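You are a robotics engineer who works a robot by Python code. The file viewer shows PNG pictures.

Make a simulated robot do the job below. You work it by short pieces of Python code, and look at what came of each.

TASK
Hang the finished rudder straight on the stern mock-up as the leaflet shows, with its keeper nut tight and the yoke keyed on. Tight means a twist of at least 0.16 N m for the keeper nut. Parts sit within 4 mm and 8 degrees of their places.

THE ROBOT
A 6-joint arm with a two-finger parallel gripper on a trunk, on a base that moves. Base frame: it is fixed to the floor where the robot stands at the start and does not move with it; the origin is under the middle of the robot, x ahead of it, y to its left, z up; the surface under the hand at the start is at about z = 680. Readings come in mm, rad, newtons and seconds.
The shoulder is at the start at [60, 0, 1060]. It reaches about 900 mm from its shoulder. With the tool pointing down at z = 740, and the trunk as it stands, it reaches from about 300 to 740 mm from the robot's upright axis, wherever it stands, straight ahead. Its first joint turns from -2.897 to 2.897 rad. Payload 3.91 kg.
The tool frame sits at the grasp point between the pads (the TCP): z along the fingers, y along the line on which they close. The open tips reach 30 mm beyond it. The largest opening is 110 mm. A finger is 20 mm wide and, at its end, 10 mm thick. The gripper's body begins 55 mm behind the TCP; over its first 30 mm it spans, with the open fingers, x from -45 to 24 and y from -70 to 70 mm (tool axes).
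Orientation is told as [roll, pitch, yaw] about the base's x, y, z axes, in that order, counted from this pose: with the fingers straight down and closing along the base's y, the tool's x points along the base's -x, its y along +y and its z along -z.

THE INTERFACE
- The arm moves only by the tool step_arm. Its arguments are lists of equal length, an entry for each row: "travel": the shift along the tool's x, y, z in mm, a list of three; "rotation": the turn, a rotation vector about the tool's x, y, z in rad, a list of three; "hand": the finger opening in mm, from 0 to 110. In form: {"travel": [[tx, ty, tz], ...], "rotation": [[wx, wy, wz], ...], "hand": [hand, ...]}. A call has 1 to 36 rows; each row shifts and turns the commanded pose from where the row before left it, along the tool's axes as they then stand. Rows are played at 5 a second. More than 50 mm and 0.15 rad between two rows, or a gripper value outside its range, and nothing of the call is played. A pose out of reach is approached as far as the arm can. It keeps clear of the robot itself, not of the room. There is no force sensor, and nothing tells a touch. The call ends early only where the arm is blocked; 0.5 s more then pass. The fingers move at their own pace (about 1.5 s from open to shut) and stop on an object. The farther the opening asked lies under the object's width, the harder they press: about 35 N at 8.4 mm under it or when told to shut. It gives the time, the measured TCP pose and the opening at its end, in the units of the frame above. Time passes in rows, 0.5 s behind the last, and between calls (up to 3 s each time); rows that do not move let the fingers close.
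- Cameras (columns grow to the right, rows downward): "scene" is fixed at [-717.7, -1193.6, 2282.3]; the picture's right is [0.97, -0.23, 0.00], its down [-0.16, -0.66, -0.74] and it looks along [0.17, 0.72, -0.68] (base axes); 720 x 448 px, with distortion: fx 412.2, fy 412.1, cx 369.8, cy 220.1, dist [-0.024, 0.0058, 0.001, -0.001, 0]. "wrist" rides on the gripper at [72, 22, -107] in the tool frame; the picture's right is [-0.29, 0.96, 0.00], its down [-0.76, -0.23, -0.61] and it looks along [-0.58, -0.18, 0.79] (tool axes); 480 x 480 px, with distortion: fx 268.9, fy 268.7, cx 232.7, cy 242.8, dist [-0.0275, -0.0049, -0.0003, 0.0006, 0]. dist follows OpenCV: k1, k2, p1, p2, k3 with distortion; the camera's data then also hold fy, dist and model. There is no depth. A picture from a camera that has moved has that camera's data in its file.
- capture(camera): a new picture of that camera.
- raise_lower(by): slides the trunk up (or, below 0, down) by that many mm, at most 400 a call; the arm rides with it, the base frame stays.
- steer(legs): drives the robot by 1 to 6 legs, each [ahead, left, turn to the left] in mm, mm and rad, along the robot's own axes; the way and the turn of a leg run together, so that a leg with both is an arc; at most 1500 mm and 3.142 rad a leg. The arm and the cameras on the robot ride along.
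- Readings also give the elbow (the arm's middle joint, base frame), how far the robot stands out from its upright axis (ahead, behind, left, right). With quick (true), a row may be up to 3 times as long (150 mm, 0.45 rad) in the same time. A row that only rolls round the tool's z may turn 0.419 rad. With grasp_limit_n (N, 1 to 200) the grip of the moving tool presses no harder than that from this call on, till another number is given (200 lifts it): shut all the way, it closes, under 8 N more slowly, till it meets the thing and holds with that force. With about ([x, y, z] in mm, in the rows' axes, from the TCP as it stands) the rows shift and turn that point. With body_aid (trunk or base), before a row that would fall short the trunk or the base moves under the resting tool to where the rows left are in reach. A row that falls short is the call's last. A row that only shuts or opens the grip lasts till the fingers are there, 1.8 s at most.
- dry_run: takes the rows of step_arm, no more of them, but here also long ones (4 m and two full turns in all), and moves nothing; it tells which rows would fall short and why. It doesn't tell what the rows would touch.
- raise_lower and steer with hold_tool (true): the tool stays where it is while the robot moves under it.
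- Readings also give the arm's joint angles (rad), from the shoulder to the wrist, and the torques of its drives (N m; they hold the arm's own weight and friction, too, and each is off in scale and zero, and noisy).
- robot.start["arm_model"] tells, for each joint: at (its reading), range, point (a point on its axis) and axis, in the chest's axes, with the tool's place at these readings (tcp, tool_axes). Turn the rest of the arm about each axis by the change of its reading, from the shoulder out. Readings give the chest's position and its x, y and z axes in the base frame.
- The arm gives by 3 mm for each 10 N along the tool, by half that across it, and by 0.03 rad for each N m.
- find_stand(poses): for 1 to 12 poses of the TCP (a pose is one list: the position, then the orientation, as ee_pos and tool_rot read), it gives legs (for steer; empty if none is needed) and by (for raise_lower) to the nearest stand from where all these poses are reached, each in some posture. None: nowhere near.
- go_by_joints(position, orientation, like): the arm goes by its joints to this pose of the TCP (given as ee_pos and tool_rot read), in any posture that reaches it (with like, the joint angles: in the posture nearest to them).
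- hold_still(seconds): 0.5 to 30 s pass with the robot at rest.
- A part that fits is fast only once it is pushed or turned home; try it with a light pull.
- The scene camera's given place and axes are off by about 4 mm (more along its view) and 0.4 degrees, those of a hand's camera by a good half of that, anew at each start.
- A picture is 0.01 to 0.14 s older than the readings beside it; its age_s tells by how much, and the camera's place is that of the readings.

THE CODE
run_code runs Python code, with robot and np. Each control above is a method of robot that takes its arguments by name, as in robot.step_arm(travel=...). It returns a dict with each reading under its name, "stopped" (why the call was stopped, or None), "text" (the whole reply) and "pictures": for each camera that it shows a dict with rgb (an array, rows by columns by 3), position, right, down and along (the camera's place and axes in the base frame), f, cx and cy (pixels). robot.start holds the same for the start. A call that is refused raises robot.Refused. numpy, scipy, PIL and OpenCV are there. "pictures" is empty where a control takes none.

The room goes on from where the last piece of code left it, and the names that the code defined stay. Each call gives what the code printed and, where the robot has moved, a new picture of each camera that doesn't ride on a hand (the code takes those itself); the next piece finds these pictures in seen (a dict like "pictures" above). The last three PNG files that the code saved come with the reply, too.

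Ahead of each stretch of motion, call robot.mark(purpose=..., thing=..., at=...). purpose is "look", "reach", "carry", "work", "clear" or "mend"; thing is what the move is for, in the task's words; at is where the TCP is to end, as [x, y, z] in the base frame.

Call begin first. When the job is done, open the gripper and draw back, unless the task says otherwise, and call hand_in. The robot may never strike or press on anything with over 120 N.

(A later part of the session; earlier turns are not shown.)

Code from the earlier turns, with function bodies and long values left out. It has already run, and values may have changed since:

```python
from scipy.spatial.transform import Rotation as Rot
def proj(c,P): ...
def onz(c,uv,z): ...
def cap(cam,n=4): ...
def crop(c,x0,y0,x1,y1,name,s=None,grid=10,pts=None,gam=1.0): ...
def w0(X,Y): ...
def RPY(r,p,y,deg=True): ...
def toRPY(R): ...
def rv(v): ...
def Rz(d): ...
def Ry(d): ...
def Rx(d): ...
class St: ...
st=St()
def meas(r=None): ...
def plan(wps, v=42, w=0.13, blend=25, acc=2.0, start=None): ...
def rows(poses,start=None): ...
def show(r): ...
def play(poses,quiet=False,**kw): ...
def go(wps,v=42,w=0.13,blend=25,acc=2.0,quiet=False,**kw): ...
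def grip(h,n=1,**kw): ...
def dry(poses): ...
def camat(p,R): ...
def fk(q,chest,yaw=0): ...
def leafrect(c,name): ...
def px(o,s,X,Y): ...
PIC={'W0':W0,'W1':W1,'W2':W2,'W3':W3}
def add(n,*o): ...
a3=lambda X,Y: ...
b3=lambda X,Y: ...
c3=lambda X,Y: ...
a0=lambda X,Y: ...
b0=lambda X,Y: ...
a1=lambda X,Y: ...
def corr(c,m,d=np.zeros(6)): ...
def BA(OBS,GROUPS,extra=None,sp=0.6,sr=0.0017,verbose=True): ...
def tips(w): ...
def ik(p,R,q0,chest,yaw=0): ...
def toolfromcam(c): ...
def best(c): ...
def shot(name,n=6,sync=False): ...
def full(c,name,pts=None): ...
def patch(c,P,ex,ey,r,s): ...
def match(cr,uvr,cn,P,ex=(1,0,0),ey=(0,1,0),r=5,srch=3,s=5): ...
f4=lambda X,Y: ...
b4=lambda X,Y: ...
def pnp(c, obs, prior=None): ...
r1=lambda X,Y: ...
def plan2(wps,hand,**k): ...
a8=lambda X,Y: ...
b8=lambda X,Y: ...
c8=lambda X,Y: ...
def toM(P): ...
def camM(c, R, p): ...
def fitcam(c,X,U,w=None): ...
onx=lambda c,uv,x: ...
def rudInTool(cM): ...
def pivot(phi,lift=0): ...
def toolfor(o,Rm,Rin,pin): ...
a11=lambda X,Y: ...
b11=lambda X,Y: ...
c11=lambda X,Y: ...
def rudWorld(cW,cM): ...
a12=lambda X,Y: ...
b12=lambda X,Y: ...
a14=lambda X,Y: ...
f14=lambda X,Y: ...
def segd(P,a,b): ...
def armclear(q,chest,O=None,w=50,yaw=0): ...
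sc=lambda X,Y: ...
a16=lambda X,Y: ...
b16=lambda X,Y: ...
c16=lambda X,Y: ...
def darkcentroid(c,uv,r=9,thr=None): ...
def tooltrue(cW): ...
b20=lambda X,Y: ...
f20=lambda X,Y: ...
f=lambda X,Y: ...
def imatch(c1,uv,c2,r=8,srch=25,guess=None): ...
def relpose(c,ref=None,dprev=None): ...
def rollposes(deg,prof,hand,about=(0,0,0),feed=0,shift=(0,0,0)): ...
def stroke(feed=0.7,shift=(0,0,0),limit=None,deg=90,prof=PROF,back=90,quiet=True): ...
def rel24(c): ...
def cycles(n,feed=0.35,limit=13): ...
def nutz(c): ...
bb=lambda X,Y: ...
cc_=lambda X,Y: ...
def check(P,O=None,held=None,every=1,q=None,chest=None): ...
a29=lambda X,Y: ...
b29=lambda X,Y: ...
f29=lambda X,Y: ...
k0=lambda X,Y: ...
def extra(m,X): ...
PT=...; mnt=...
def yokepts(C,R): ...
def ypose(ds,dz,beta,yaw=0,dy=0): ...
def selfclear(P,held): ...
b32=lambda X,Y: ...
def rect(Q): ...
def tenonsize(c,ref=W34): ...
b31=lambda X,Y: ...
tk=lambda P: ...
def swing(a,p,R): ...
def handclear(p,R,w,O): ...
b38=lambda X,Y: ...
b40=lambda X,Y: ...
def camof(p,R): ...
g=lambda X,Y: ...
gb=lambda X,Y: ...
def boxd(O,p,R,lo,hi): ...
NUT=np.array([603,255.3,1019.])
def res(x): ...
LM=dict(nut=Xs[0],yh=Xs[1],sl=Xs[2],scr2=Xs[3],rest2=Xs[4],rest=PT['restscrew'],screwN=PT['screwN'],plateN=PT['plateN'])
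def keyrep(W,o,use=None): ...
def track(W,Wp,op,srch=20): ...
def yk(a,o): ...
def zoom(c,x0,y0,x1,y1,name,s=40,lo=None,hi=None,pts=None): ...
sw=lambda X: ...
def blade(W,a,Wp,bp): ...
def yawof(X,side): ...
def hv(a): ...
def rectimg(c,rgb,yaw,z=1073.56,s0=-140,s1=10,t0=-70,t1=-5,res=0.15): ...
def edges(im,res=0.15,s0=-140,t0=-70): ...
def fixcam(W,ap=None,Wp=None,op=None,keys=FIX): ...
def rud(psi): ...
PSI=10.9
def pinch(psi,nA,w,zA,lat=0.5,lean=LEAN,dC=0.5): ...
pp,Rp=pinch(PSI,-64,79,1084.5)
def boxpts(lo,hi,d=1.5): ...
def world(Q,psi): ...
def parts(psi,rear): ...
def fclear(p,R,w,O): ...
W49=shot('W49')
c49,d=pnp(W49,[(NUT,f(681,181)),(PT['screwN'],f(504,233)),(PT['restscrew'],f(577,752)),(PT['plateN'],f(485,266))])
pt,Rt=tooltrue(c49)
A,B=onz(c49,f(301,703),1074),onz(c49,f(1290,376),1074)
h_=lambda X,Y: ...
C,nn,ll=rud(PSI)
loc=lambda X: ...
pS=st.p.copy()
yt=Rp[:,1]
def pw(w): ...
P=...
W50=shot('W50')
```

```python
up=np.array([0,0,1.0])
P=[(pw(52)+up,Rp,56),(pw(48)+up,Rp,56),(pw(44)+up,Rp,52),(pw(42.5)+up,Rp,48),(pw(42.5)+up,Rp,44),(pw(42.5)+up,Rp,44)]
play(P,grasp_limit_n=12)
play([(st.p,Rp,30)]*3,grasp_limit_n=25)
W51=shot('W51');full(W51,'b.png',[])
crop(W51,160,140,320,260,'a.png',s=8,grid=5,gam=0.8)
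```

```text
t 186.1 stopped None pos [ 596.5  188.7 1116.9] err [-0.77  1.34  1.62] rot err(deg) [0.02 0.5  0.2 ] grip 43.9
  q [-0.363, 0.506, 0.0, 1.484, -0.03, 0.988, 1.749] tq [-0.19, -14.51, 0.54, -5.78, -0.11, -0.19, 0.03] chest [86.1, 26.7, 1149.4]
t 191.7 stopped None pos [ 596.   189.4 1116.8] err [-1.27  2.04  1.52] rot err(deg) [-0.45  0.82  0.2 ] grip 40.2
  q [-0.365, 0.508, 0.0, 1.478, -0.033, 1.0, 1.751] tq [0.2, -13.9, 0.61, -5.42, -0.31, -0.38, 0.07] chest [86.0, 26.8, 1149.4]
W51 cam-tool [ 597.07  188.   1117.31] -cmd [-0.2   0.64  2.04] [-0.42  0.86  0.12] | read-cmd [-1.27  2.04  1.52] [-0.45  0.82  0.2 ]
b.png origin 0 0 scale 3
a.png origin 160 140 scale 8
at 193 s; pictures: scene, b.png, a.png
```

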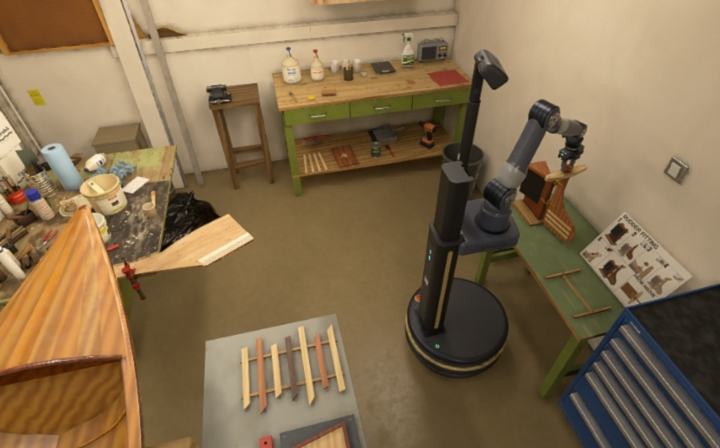

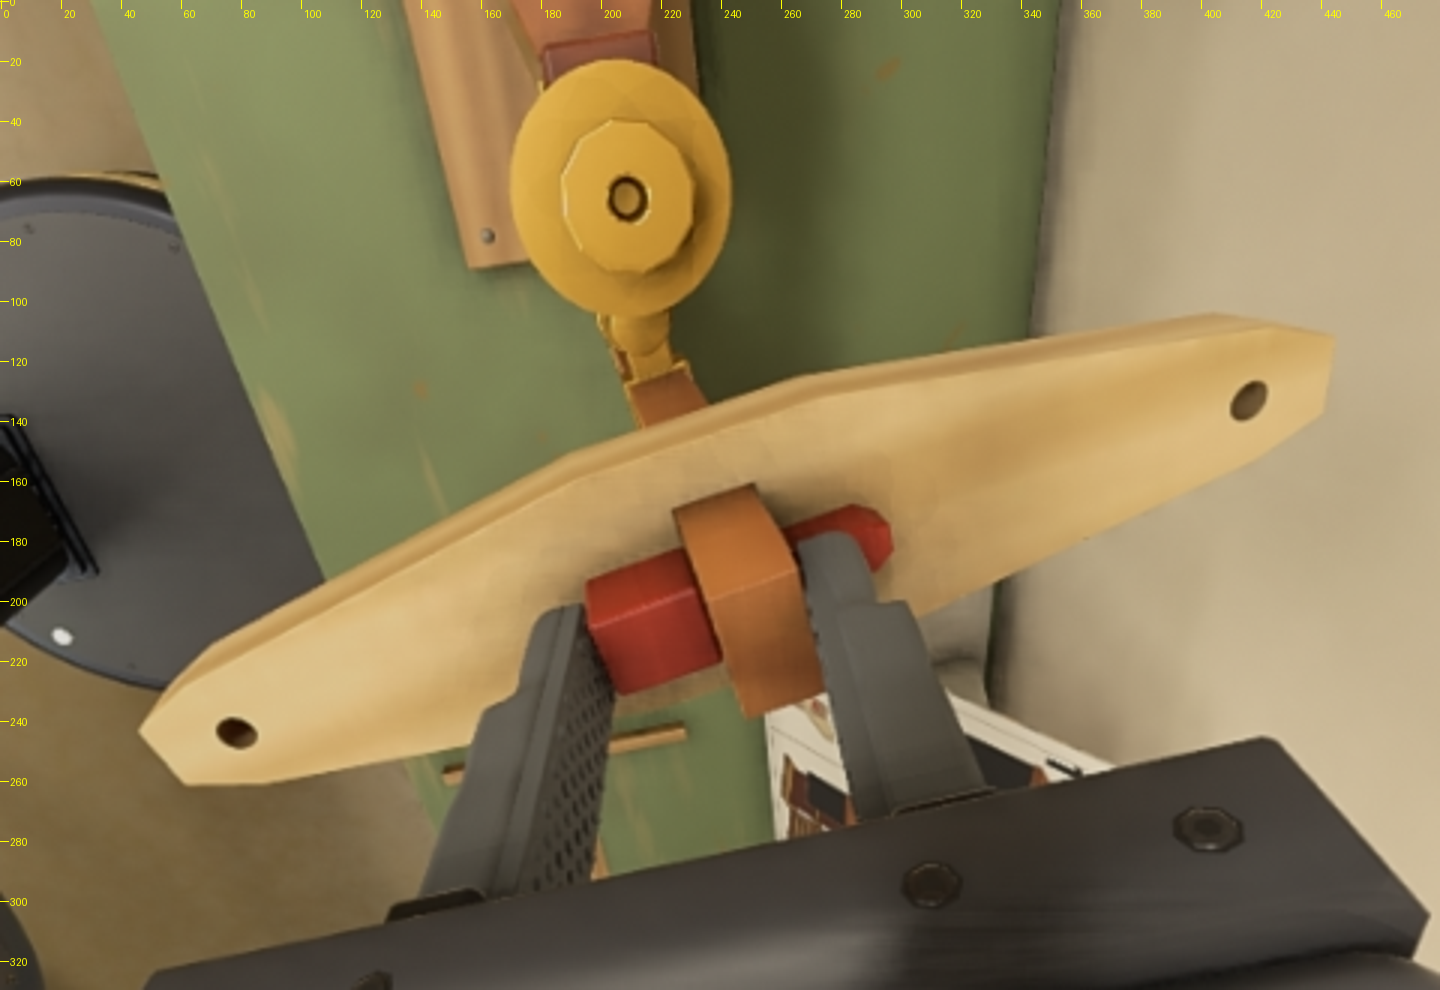

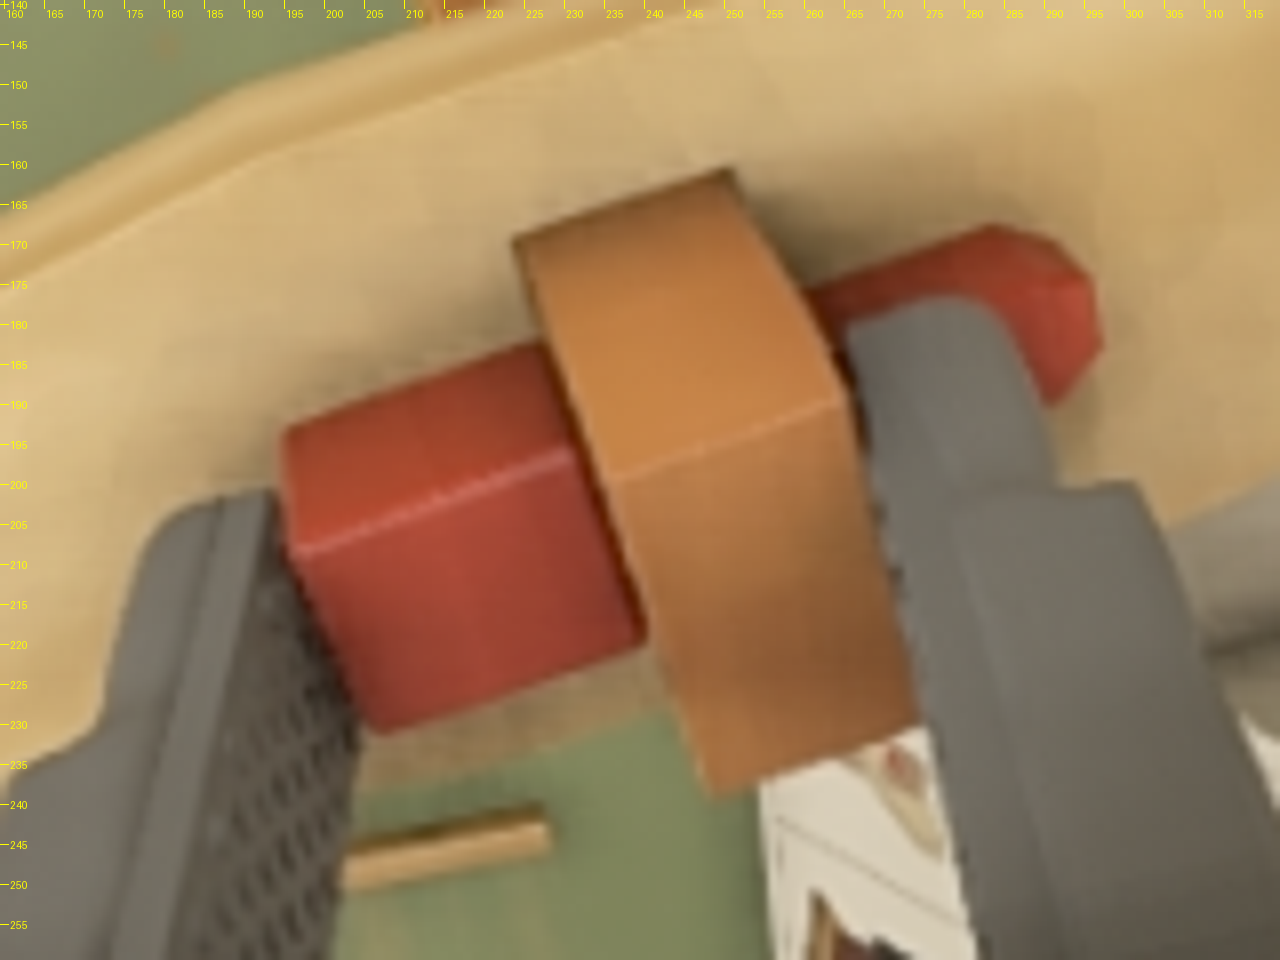

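```python
c51,d=pnp(W51,[(NUT,f(628,199)),(PT['screwN'],f(488,236)),(PT['plateN'],f(469,268))]);print(d)
pt,Rt=tooltrue(c51);print(pt,pt-st.p,'cam',loc(c51['position']))
h_=lambda X,Y:px((160,140),8,X,Y)
for nm,u,z in [('tenTop N+',(610,478),1108.3),('tenTop F+',(845,393),1108.3),('tenTop N-',(708,797),1108.3),
 ('slot N+',(511,240),1074),('slot F+',(735,166),1074),('headTop R+',(292,553),1093),('headTop F+',(575,450),1093),('headTop F-',(648,638),1093),('headTop R-',(378,738),1093),
 ('headBot R+',(281,432),1074),('headBot F+',(545,340),1074),('shankBot0',(805,288),1074),('shankBot1',(995,223),1074),('tip+',(1090,280),1086),('tip-',(1103,345),1086)]:
    print(nm,loc(onz(c51,h_(*u),z)))
A,B=onz(c51,f(237,733),1074),onz(c51,f(1249,400),1074);print(A,B,np.degrees(np.arctan2(*(B-A)[[1,0]])),np.linalg.norm(B-A),(A+B)/2)
zoom(W51,218,175,250,228,'a.png',s=22,lo=20,hi=220)
print([k for k in PIC if k in('W1','W2','W3','W4')])
crop(PIC['W37'],135,120,215,185,'b.png',s=14,grid=0)
crop(PIC['W37'],0,120,140,185,'c.png',s=10,grid=0)
```

```text
[ 0.01  0.66  0.01 -0.   -0.    0.  ]
[ 597.18  188.46 1117.47] [-0.08  1.1   2.19] cam [  -9.65   74.79 1226.22]
tenTop N+ [  -7.52   12.99 1108.3 ]
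tenTop F+ [   7.64   13.18 1108.3 ]
tenTop N- [  -8.02  -12.38 1108.3 ]
slot N+ [  -8.29   16.12 1074.  ]
slot F+ [   8.91   15.72 1074.  ]
headTop R+ [ -29.61    7.63 1093.  ]
headTop F+ [  -8.91    7.88 1093.  ]
headTop F- [  -8.28   -8.32 1093.  ]
headTop R- [ -29.35   -8.85 1093.  ]
headBot R+ [ -29.47    7.96 1074.  ]
headBot F+ [  -8.28    7.83 1074.  ]
shankBot0 [  11.66    4.79 1074.  ]
shankBot1 [  26.79    4.66 1074.  ]
tip+ [  29.82    3.61 1086.  ]
tip- [  29.97   -1.7  1086.  ]
[ 500.92  172.31 1074.  ] [ 720.13  209.71 1074.  ] 9.68232445787943 222.38084078871455 [ 610.52  191.01 1074.  ]
a.png origin 218 175 scale 22
['W1', 'W2', 'W3', 'W4']
b.png origin 135 120 scale 14
c.png origin 0 120 scale 10
at 193 s; pictures: a.png, b.png, c.png
```

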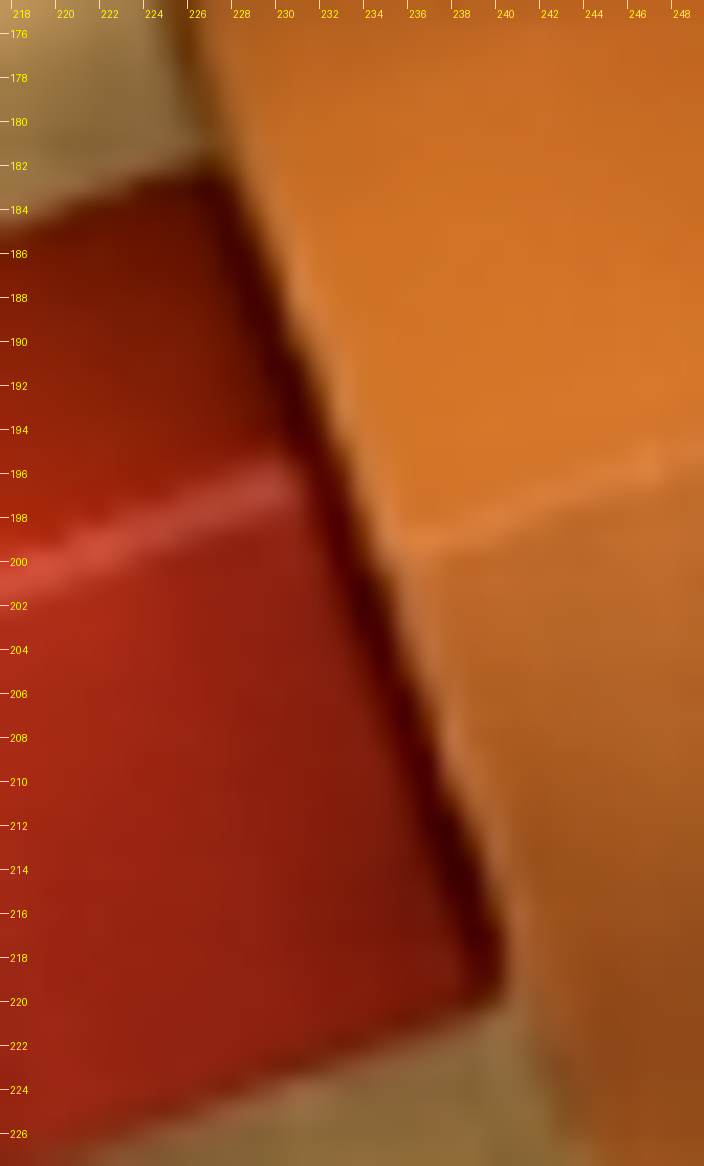

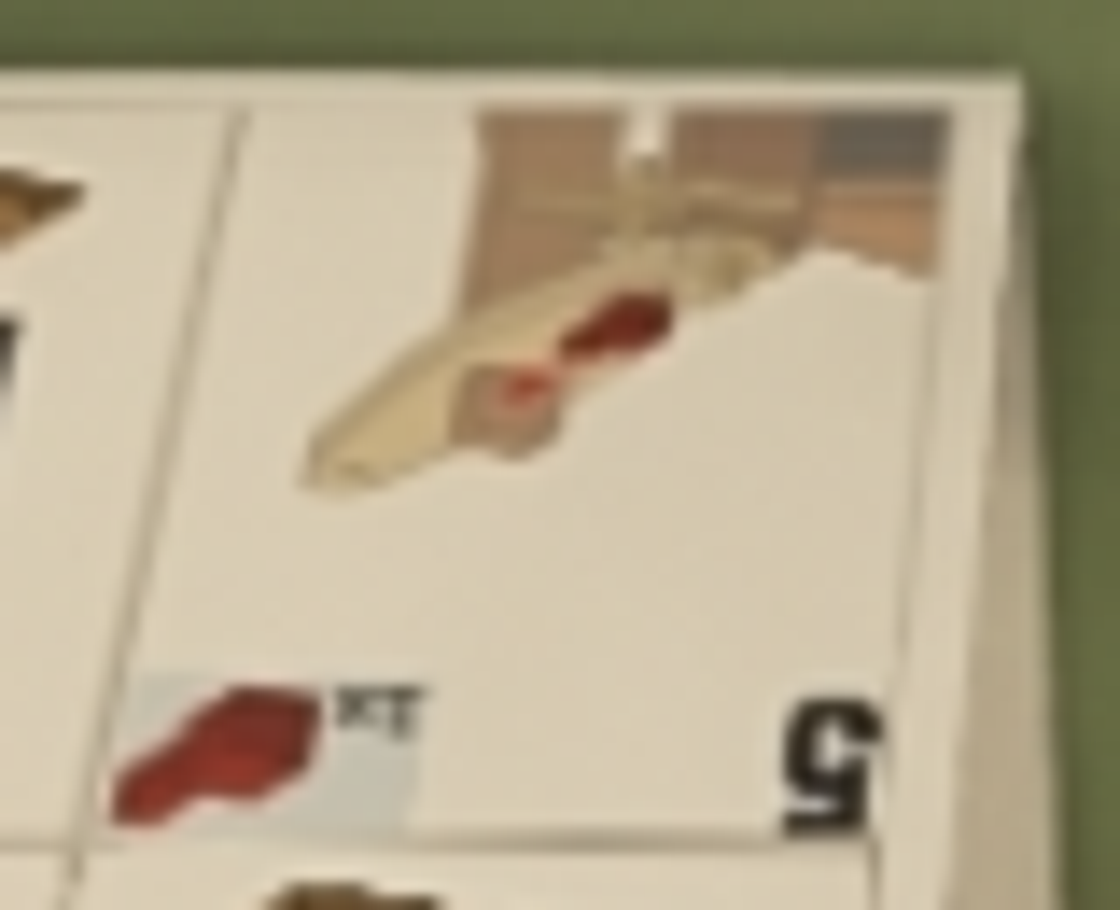

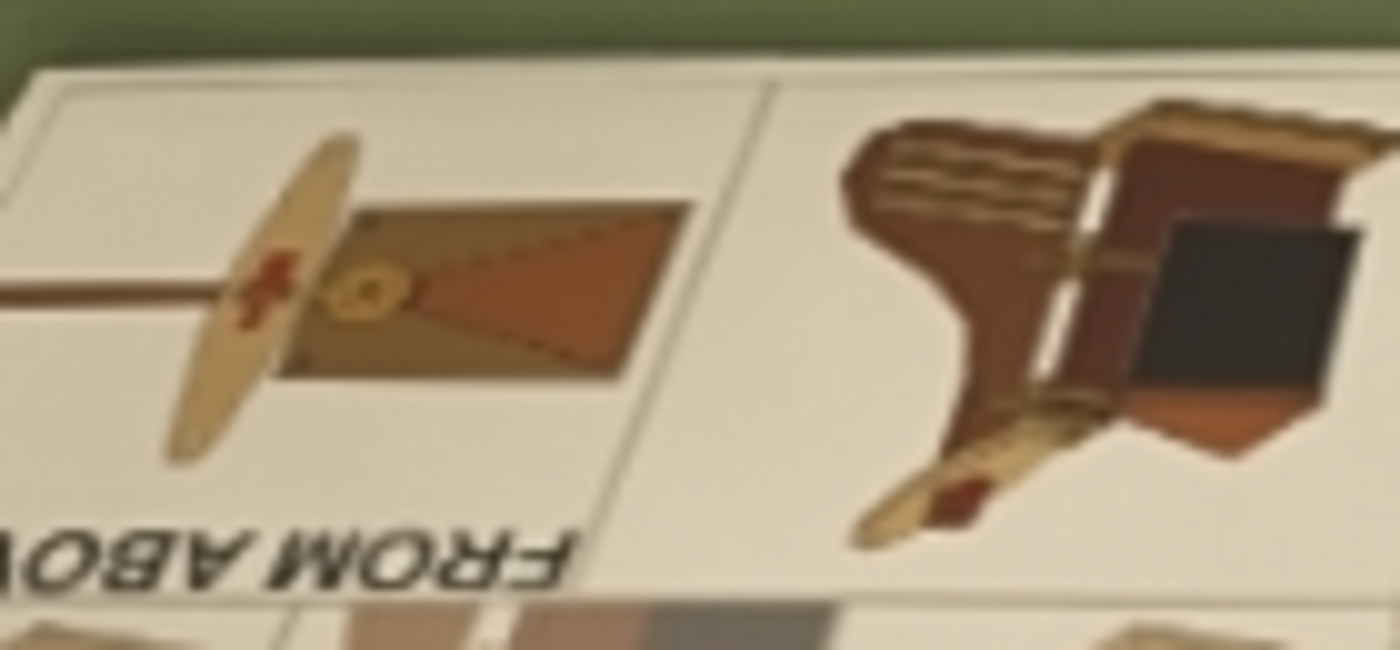

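```python
OFF=np.array([-0.1,1.1,2.2])
def pz(psi,nA,zA,lean,w=74): return pinch(psi,nA,w,zA,lat=0,lean=lean,dC=0)
Q1=pz(PSI,-38,1083,8);Q2=pz(PSI,-38.5,1079.5,0);Q3=pz(PSI,-43.5,1079.5,0);Q4=pz(7,-44,1079.5,0);Q5=pz(3.5,-44,1079.5,0)
O2=parts(PSI,-29.6);O2['tenon']=O2['tenon']-0.5*nn
Pc=plan2([Q1,Q2],74,v=6,w=0.06,blend=2)+plan2([Q3,Q4,Q5],74,v=2.2,w=0.03,blend=1,start=(Q2[0],Q2[1],74))
print(st.p,{k:float(v) for k,v in fclear(st.p,st.R,74,O2).items()})
for p,R,h in Pc: print(p.round(1),{k:float(v) for k,v in fclear(p,R,h,O2).items()})
```

```text
[ 597.27  187.36 1115.28] {'tenon': 16.9, 'head': 15.9, 'shank': 7.2, 'yoke': 5.3}
[ 598.6  187.6 1115.4] {'tenon': 18.2, 'head': 14.7, 'shank': 7.1, 'yoke': 5.8}
[ 602.8  188.4 1115.6] {'tenon': 22.2, 'head': 11.1, 'shank': 6.9, 'yoke': 6.7}
[ 606.6  189.1 1114.1] {'tenon': 25.5, 'head': 8.6, 'shank': 6.1, 'yoke': 7.0}
[ 608.2  189.4 1110.7] {'tenon': 26.4, 'head': 8.8, 'shank': 5.0, 'yoke': 6.0}
[ 609.4  189.6 1108.2] {'tenon': 27.4, 'head': 8.9, 'shank': 5.0, 'yoke': 5.4}
[ 609.8  189.7 1107.3] {'tenon': 27.8, 'head': 8.9, 'shank': 5.1, 'yoke': 5.2}
[ 609.3  189.6 1107.3] {'tenon': 27.3, 'head': 9.4, 'shank': 4.6, 'yoke': 5.2}
[ 607.8  189.3 1107.3] {'tenon': 25.7, 'head': 11.0, 'shank': 3.0, 'yoke': 5.2}
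[ 605.8  188.9 1107.3] {'tenon': 23.7, 'head': 13.0, 'shank': 1.0, 'yoke': 5.2}
[ 604.2  188.8 1107.3] {'tenon': 21.9, 'head': 14.5, 'shank': 0.0, 'yoke': 5.2}
[ 602.9  188.7 1107.3] {'tenon': 20.3, 'head': 15.5, 'shank': 0.0, 'yoke': 5.2}
[ 601.7  188.7 1107.3] {'tenon': 18.8, 'head': 16.4, 'shank': 0.0, 'yoke': 5.2}
[ 600.7  188.8 1107.3] {'tenon': 17.4, 'head': 17.3, 'shank': 0.0, 'yoke': 5.2}
[ 599.9  188.9 1107.3] {'tenon': 16.4, 'head': 17.9, 'shank': 0.0, 'yoke': 5.2}
[ 599.6  188.9 1107.3] {'tenon': 16.0, 'head': 18.1, 'shank': 0.0, 'yoke': 5.2}
at 193 s; pictures: none, as the robot has not moved
```

```python
robot.mark(purpose='work',thing='key',at=list(Q5[0].round(0)))
play([(st.p,st.R,74)])
W52=shot('W52');crop(W52,150,140,340,260,'a.png',s=7,grid=5,gam=0.8)
play(Pc)
W53=shot('W53');full(W53,'b.png',[])
```

```text
t 194.3 stopped None pos [ 596.2  188.2 1115.5] err [-1.07  0.84  0.22] rot err(deg) [-0.08  0.42  0.26] grip 74.3
  q [-0.363, 0.504, 0.0, 1.487, -0.031, 0.984, 1.749] tq [-0.36, -15.01, 0.41, -5.57, -0.16, -0.27, 0.13] chest [86.1, 26.7, 1149.4]
W52 cam-tool [ 597.48  188.3  1115.95] -cmd [0.21 0.94 0.67] [-0.05  0.36  0.17] | read-cmd [-1.07  0.84  0.22] [-0.08  0.42  0.26]
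a.png origin 150 140 scale 7
t 197.5 stopped None pos [ 599.2  188.7 1108.1] err [-0.41 -0.19  0.8 ] rot err(deg) [0.22 0.13 0.1 ] grip 74.3
  q [-0.351, 0.6, 0.0, 1.353, 0.005, 1.19, 1.852] tq [0.21, -16.26, 0.42, -5.5, 0.0, 0.0, 0.08] chest [86.2, 26.7, 1149.4]
W53 cam-tool [ 600.52  188.56 1110.19] -cmd [ 0.91 -0.33  2.89] [0.13 0.18 0.1 ] | read-cmd [-0.41 -0.19  0.8 ] [0.22 0.13 0.1 ]
b.png origin 0 0 scale 3
at 198 s; pictures: scene, a.png, b.png
```

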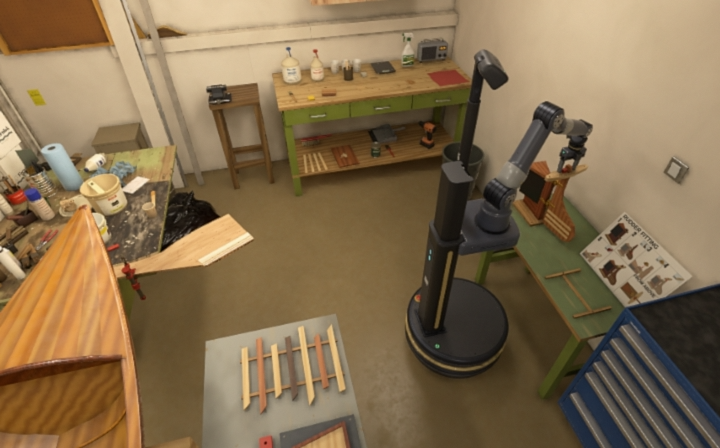

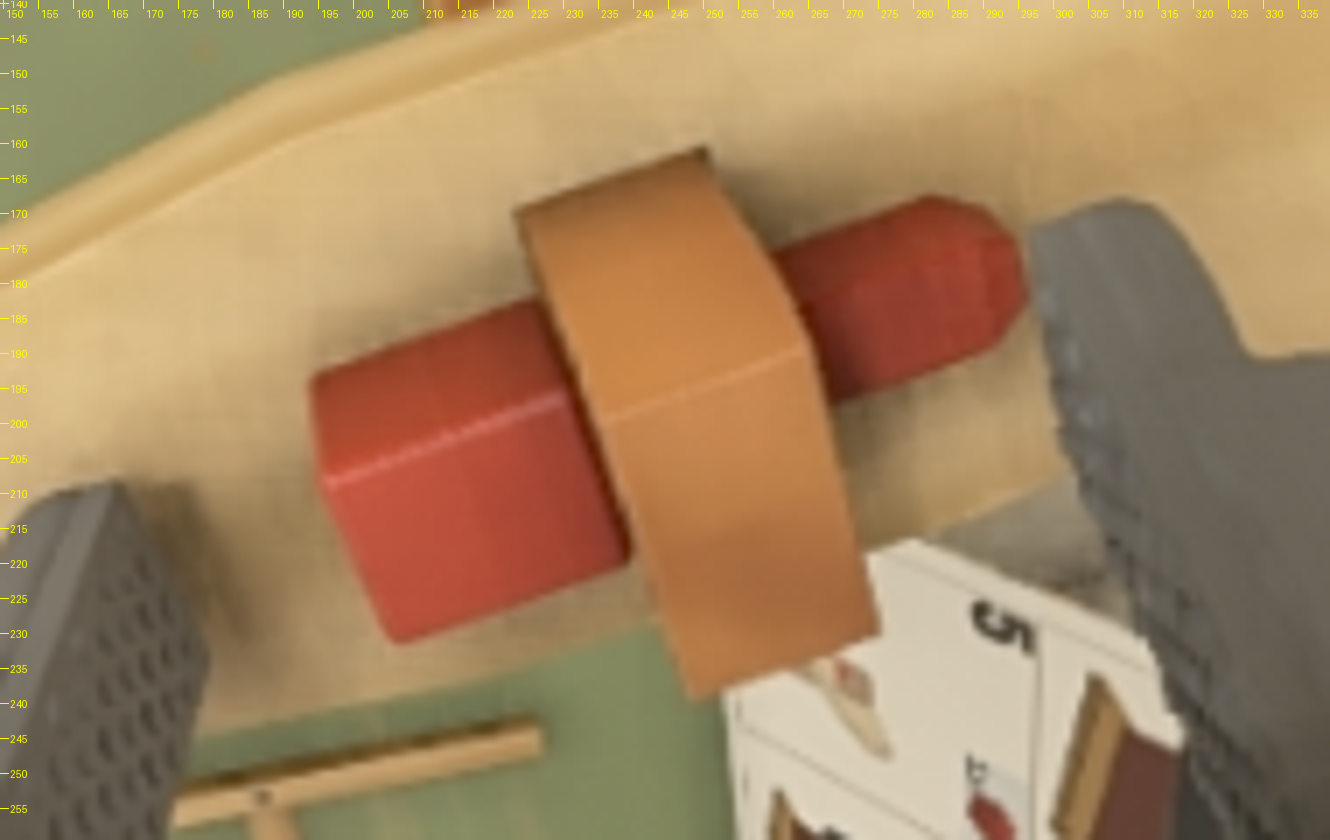

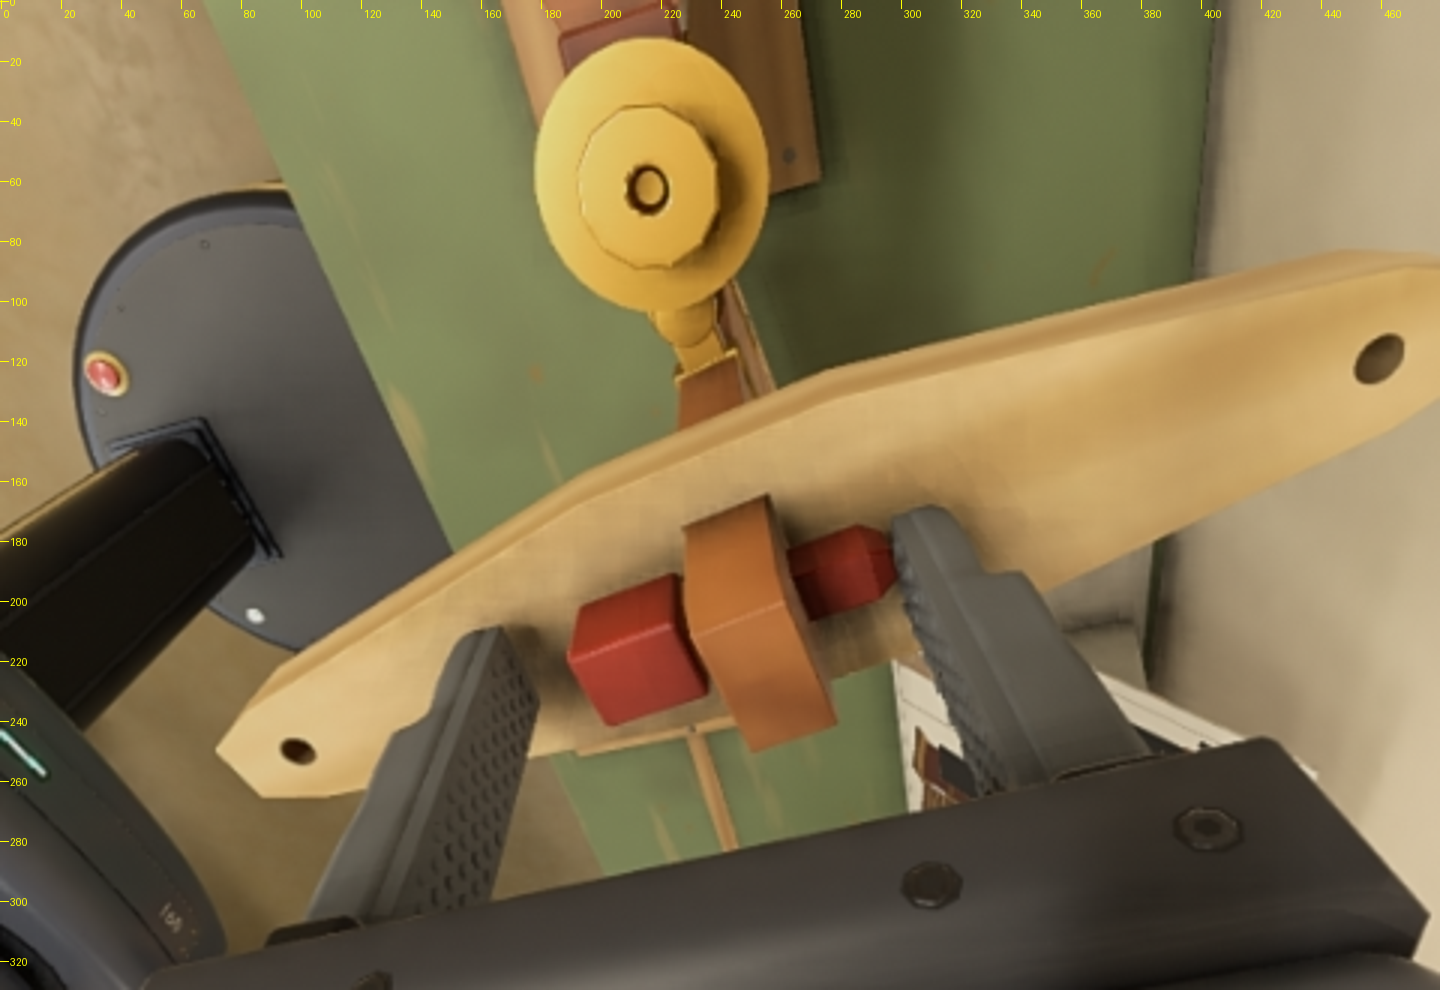

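```python
crop(W53,150,140,340,260,'a.png',s=7,grid=5,gam=0.8)
c53,d=pnp(W53,[(NUT,f(648,188)),(PT['screwF'],f(789,156)),(PT['plateF'],f(821,180)),(PT['restscrew'],f(692,729))]);print(d)
pt,Rt=tooltrue(c53);print(pt,pt-st.p)
A,B=onz(c53,f(298,751),1074),onz(c53,f(1379,358),1074);print(A,B,np.degrees(np.arctan2(*(B-A)[[1,0]])),np.linalg.norm(B-A),(A+B)/2)
for nm,u,z in [('tenTop N+',(694,637),1108.3),('tenTop F+',(785,600),1108.3),('tenTop F-',(836,722),1108.3),('tenTop N-',(752,752),1108.3),
 ('slot N+',(682,528),1074),('slot F+',(769,493),1074),('headTop R+',(568,657),1093),('headTop F+',(672,622),1093),('headTop F-',(708,692),1093),('headTop R-',(610,726),1093),
 ('headBot R+',(580,606),1074),('headBot F+',(678,573),1074),('shankBot1',(860,524),1074)]:
    print(nm,loc(onz(c53,f(*u),z)))
```

```text
a.png origin 150 140 scale 7
[-1.27  0.81  0.03 -0.   -0.    0.  ]
[ 599.66  188.9  1110.48] [0.05 0.02 3.18]
[ 499.2   171.36 1074.  ] [ 721.37  207.78 1074.  ] 9.31134155617429 225.13601473695505 [ 610.29  189.57 1074.  ]
tenTop N+ [  -8.11   11.06 1108.3 ]
tenTop F+ [   7.24   11.39 1108.3 ]
tenTop F- [   7.04  -14.07 1108.3 ]
tenTop N- [  -8.44  -14.37 1108.3 ]
slot N+ [  -9.02   14.96 1074.  ]
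slot F+ [   8.43   14.67 1074.  ]
headTop R+ [ -34.72    8.18 1093.  ]
headTop F+ [ -14.26    7.06 1093.  ]
headTop F- [ -14.51   -9.38 1093.  ]
headTop R- [ -35.15   -9.01 1093.  ]
headBot R+ [ -34.74    8.21 1074.  ]
headBot F+ [ -13.65    6.79 1074.  ]
shankBot1 [  21.92    2.08 1074.  ]
at 198 s; pictures: a.png
```

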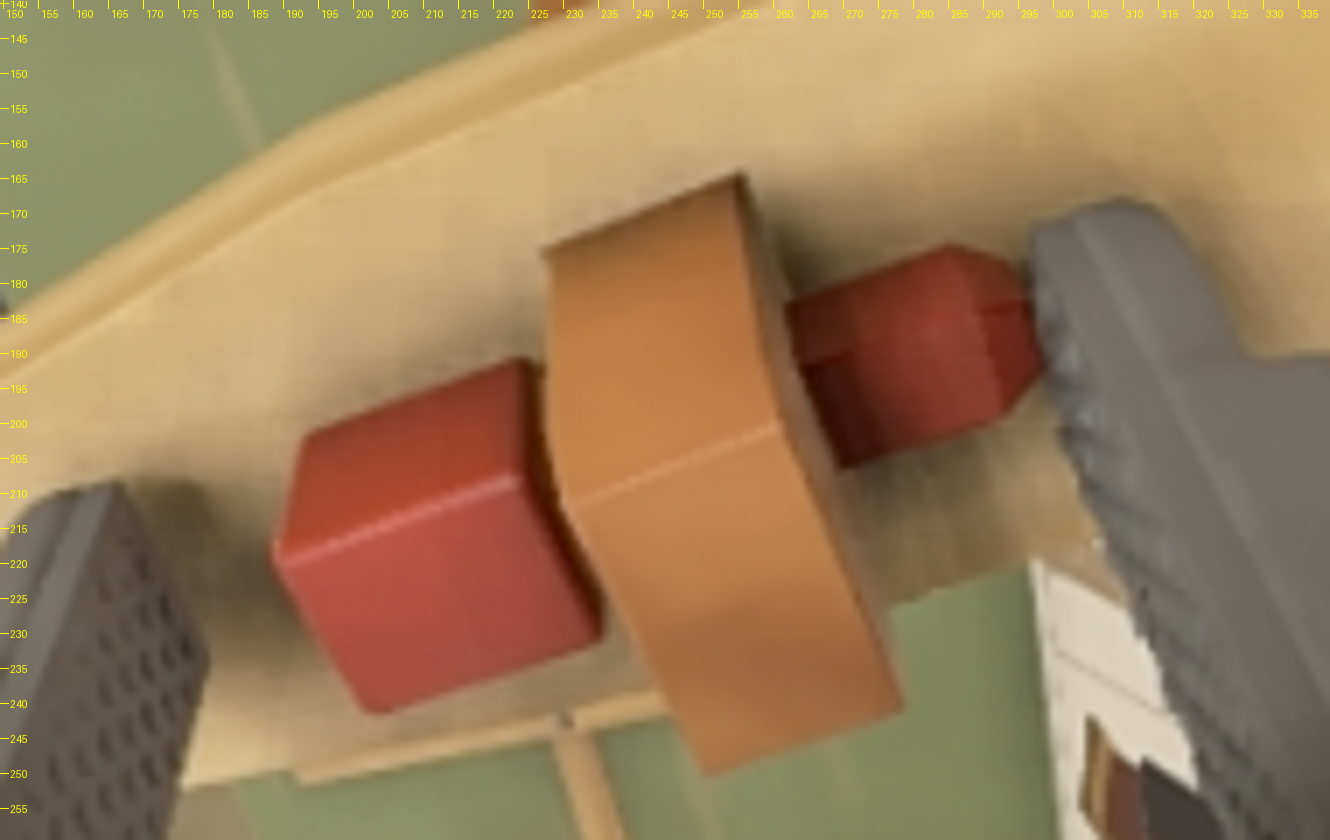

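```python
P51=PIC['W51']['cmd'][0]+[0,0,0.5]
O3=parts(PSI,-34.9);O3['tenon']=O3['tenon']-0.6*nn
Pr=plan2([(P51,Rp)],74,v=6,w=0.06)
for p,R,h in Pr: print(p.round(1),{k:float(v) for k,v in fclear(p,R,h,O3).items()})
robot.mark(purpose='work',thing='key',at=list(P51.round(0)))
play(Pr+[(P51,Rp,58),(P51,Rp,46),(P51,Rp,28)],grasp_limit_n=200)
W54=shot('W54');crop(W54,160,140,320,260,'a.png',s=8,grid=5,gam=0.8)
```

```text
[ 599.5  188.8 1107.8] {'tenon': 16.1, 'head': 12.7, 'shank': 0.0, 'yoke': 5.2}
[ 599.   188.5 1109.4] {'tenon': 16.1, 'head': 12.3, 'shank': 0.3, 'yoke': 5.3}
[ 598.4  188.1 1111.5] {'tenon': 16.2, 'head': 11.8, 'shank': 1.1, 'yoke': 5.4}
[ 597.9  187.7 1113.7] {'tenon': 16.6, 'head': 11.2, 'shank': 4.2, 'yoke': 5.6}
[ 597.4  187.5 1115.2] {'tenon': 16.9, 'head': 10.8, 'shank': 7.1, 'yoke': 5.8}
[ 597.3  187.4 1115.8] {'tenon': 17.1, 'head': 10.6, 'shank': 8.1, 'yoke': 5.8}
t 205.0 stopped None pos [ 595.5  189.4 1118.5] err [-1.77  2.04  2.72] rot err(deg) [-0.39  1.42 -0.14] grip 39.5
  q [-0.363, 0.508, 0.0, 1.471, -0.031, 1.014, 1.754] tq [0.4, -13.47, 0.48, -5.03, -0.28, -0.28, 0.04] chest [86.1, 26.8, 1149.4]
W54 cam-tool [ 596.32  187.96 1118.46] -cmd [-0.94  0.6   2.68] [-0.51  1.38 -0.17] | read-cmd [-1.77  2.04  2.72] [-0.39  1.42 -0.14]
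a.png origin 160 140 scale 8
at 207 s; pictures: scene, a.png
```

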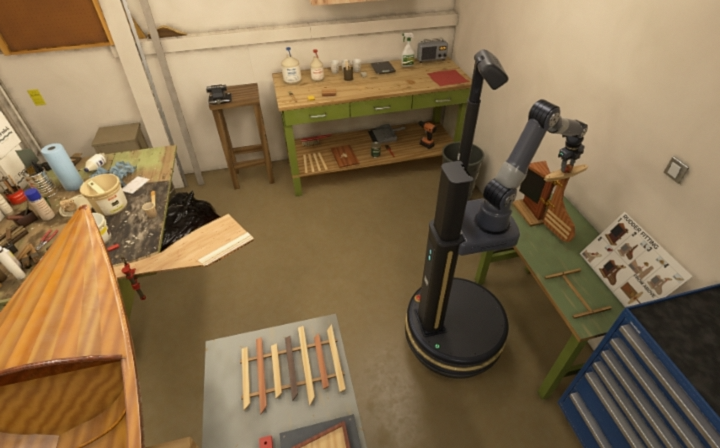

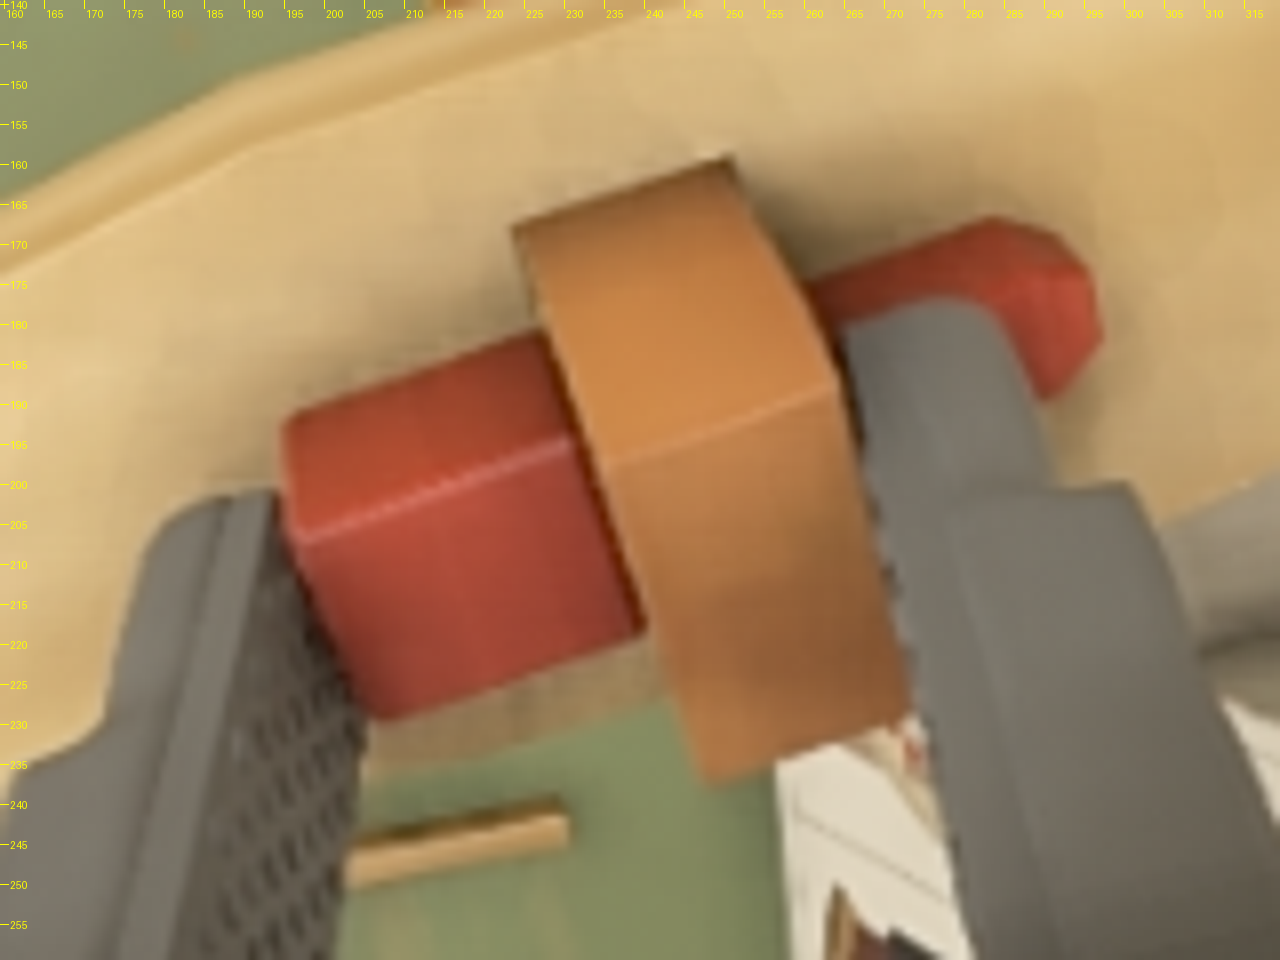

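```python
full(W54,'b.png',[])
def fit(W,keys,Wref,cref):
    a0=corr(W,mnt);obs=[]
    for X,r in keys:
        u,m=imatch(Wref,proj(cref,X)[0],W,r=r,srch=6,guess=proj(a0,X)[0]);print(u.round(1),'%.2f'%m,end='; ')
        if m>.8: obs.append((X,u))
    c,d=pnp(W,obs);print('d',d);return c
c54=fit(W54,[(NUT,10),(PT['screwN'],4),(PT['plateN'],4)],W51,c51)
print(tooltrue(c54)[0]-st.p)
uA,_=imatch(W51,f(237,733),W54,r=10);uB,_=imatch(W51,f(1249,400),W54,r=10)
A,B=onz(c54,uA,1074),onz(c54,uB,1074);print(A,B,np.degrees(np.arctan2(*(B-A)[[1,0]])),np.linalg.norm(B-A),(A+B)/2)
print('mock-up heading',np.degrees(np.arctan2(*(PT['screwF']-PT['screwN'])[[1,0]])),np.degrees(np.arctan2(*(PT['plateF']-PT['plateN'])[[1,0]])),np.degrees(np.arctan2(*(LM['scr2']-PT['screwN'])[[1,0]]))-90)
```

```text
b.png origin 0 0 scale 3
[210.   64.8] 0.96; [164.6  77.5] 0.94; [158.3  88.5] 0.98; d [ 0.34  0.27  0.05 -0.   -0.    0.  ]
[-0.54  0.81  2.78]
[ 500.2   173.21 1074.  ] [ 719.87  208.92 1074.  ] 9.234655497364955 222.54790330137035 [ 610.03  191.07 1074.  ]
mock-up heading 0.6325840012634913 0.7699040524011082 1.077104199113677
at 207 s; pictures: b.png
```

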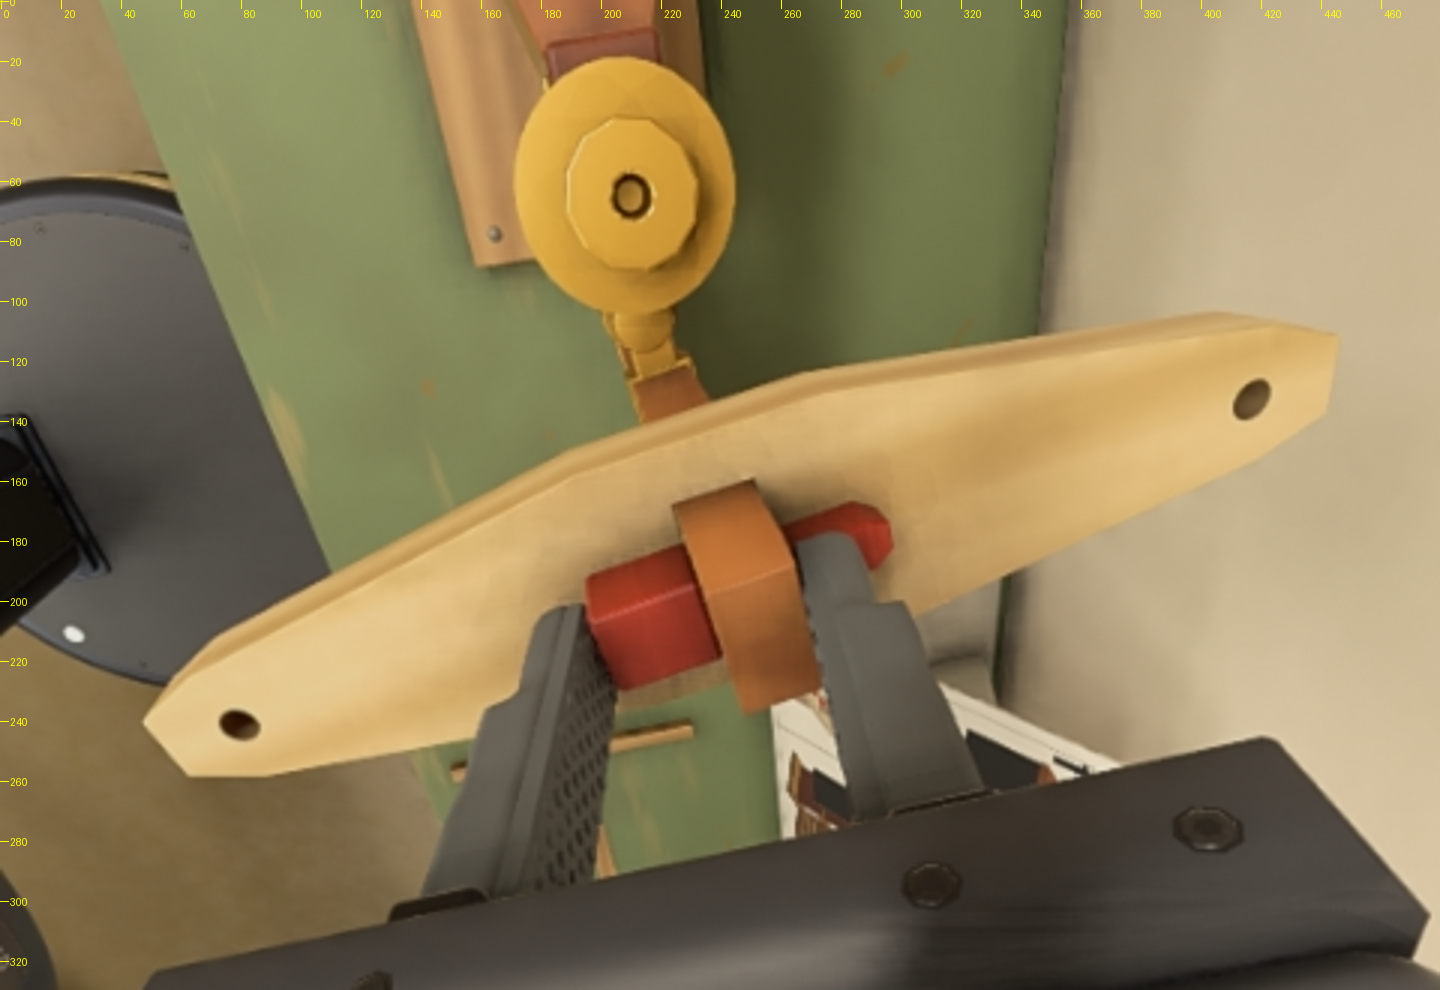

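```python
HC=np.array([603.6,226.1,0])
def sw2(a,p,R): Q=Rz(a);return HC+Q@(p-HC),Q@R
wps=[sw2(a,st.p,st.R) for a in (-3,-6,-9.4)]
Ps=plan2(wps,28,v=3,w=0.03,blend=1);print(len(Ps))
robot.mark(purpose='work',thing='rudder',at=list(wps[-1][0].round(0)))
play(Ps,grasp_limit_n=10)
W55=shot('W55');full(W55,'b.png',[])
c55=fit(W55,[(NUT,10),(PT['screwN'],4),(PT['plateN'],4)],W54,c54)
```

```text
8
t 208.6 stopped None pos [ 588.1  189.  1117.4] err [-2.92  0.09  1.62] rot err(deg) [-0.25  0.65  0.15] grip 40.2
  q [-0.386, 0.496, 0.0, 1.492, -0.07, 1.002, 1.955] tq [-1.91, -13.65, 0.47, -5.44, 0.13, -0.56, 0.04] chest [86.0, 26.4, 1149.4]
W55 cam-tool [ 591.28  188.71 1119.5 ] -cmd [ 0.25 -0.2   3.72] [-0.34  0.73  0.21] | read-cmd [-2.92  0.09  1.62] [-0.25  0.65  0.15]
b.png origin 0 0 scale 3
[201.6  67.2] 0.95; [162.2  84.4] 0.92; [157.3  95.9] 0.98; d [-0.65  1.17 -0.18 -0.   -0.    0.  ]
at 210 s; pictures: scene, b.png
```

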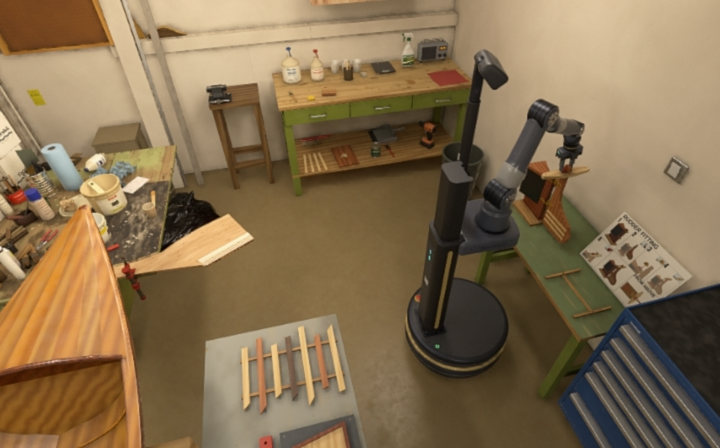

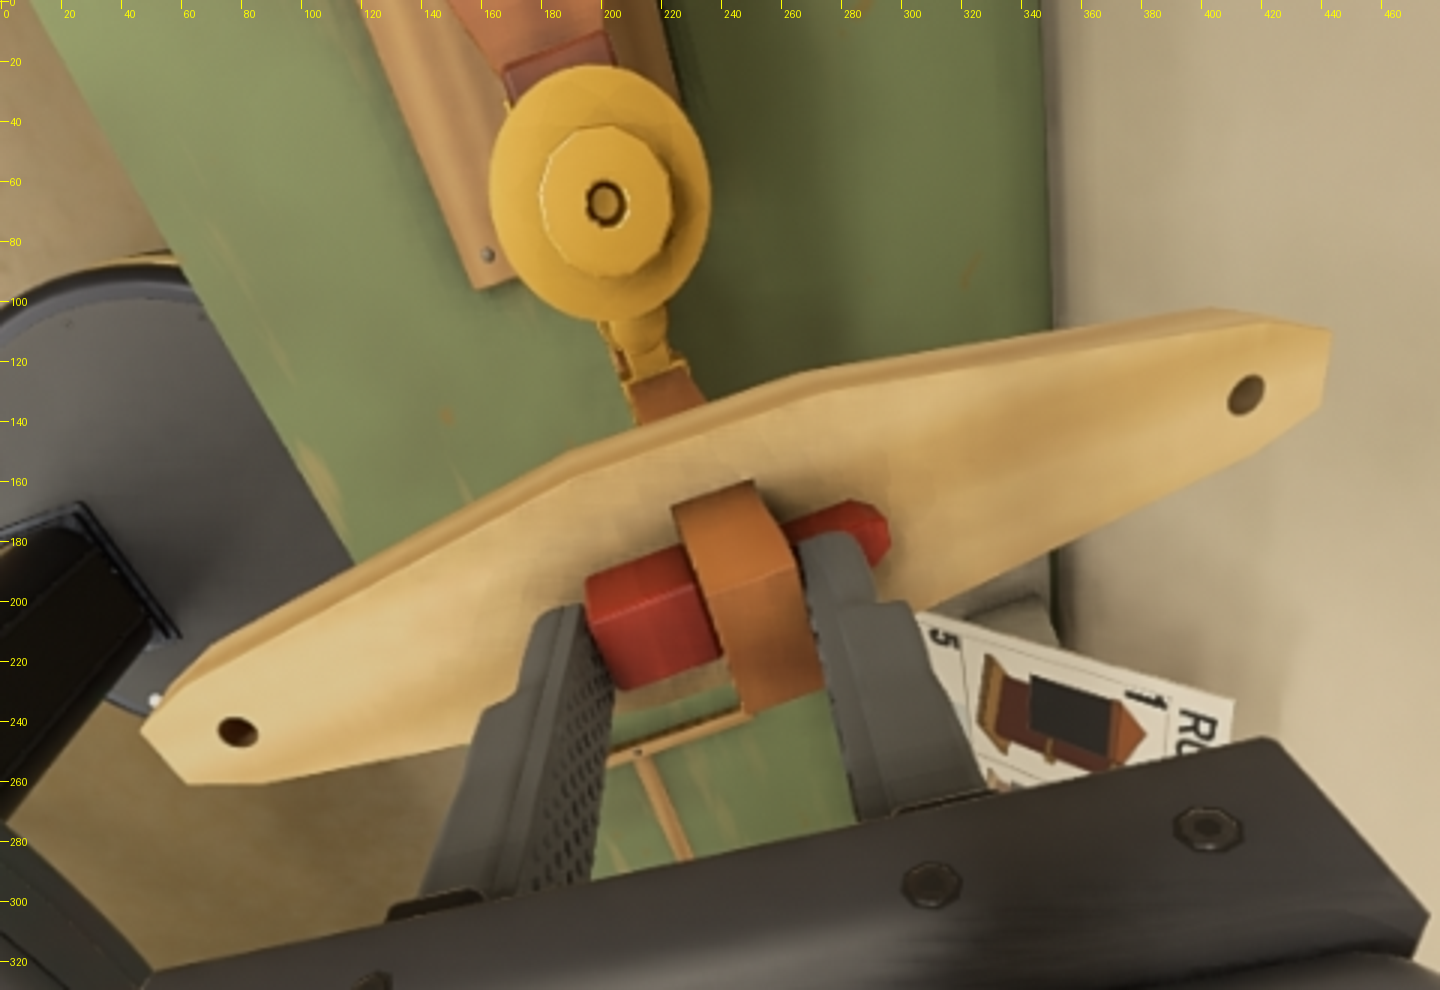

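```python
c55,d=pnp(W55,[(NUT,f(606,203.5)),(PT['screwN'],f(488,255)),(PT['plateN'],f(474,290)),(PT['restscrew'],f(638,752))]);print(d,tooltrue(c55)[0]-st.p)
uA5,_=imatch(W54,uA,W55,r=10);uB5,_=imatch(W54,uB,W55,r=10)
A,B=onz(c55,uA5,1074),onz(c55,uB5,1074);print(A,B,np.degrees(np.arctan2(*(B-A)[[1,0]])),np.linalg.norm(B-A),(A+B)/2)
crop(W55,160,140,320,260,'a.png',s=8,grid=5,gam=0.8)
S1=cap('scene',8);crop(S1,500,130,620,260,'b.png',s=8,grid=10)
```

```text
[-0.58  1.12 -0.29 -0.   -0.    0.  ] [-0.11  0.88  3.46]
[ 492.88  188.9  1074.  ] [ 716.78  191.24 1074.  ] 0.5991310446098853 223.91855247568878 [ 604.83  190.07 1074.  ]
a.png origin 160 140 scale 8
b.png origin 500 130 scale 8
at 214 s; pictures: a.png, b.png
```

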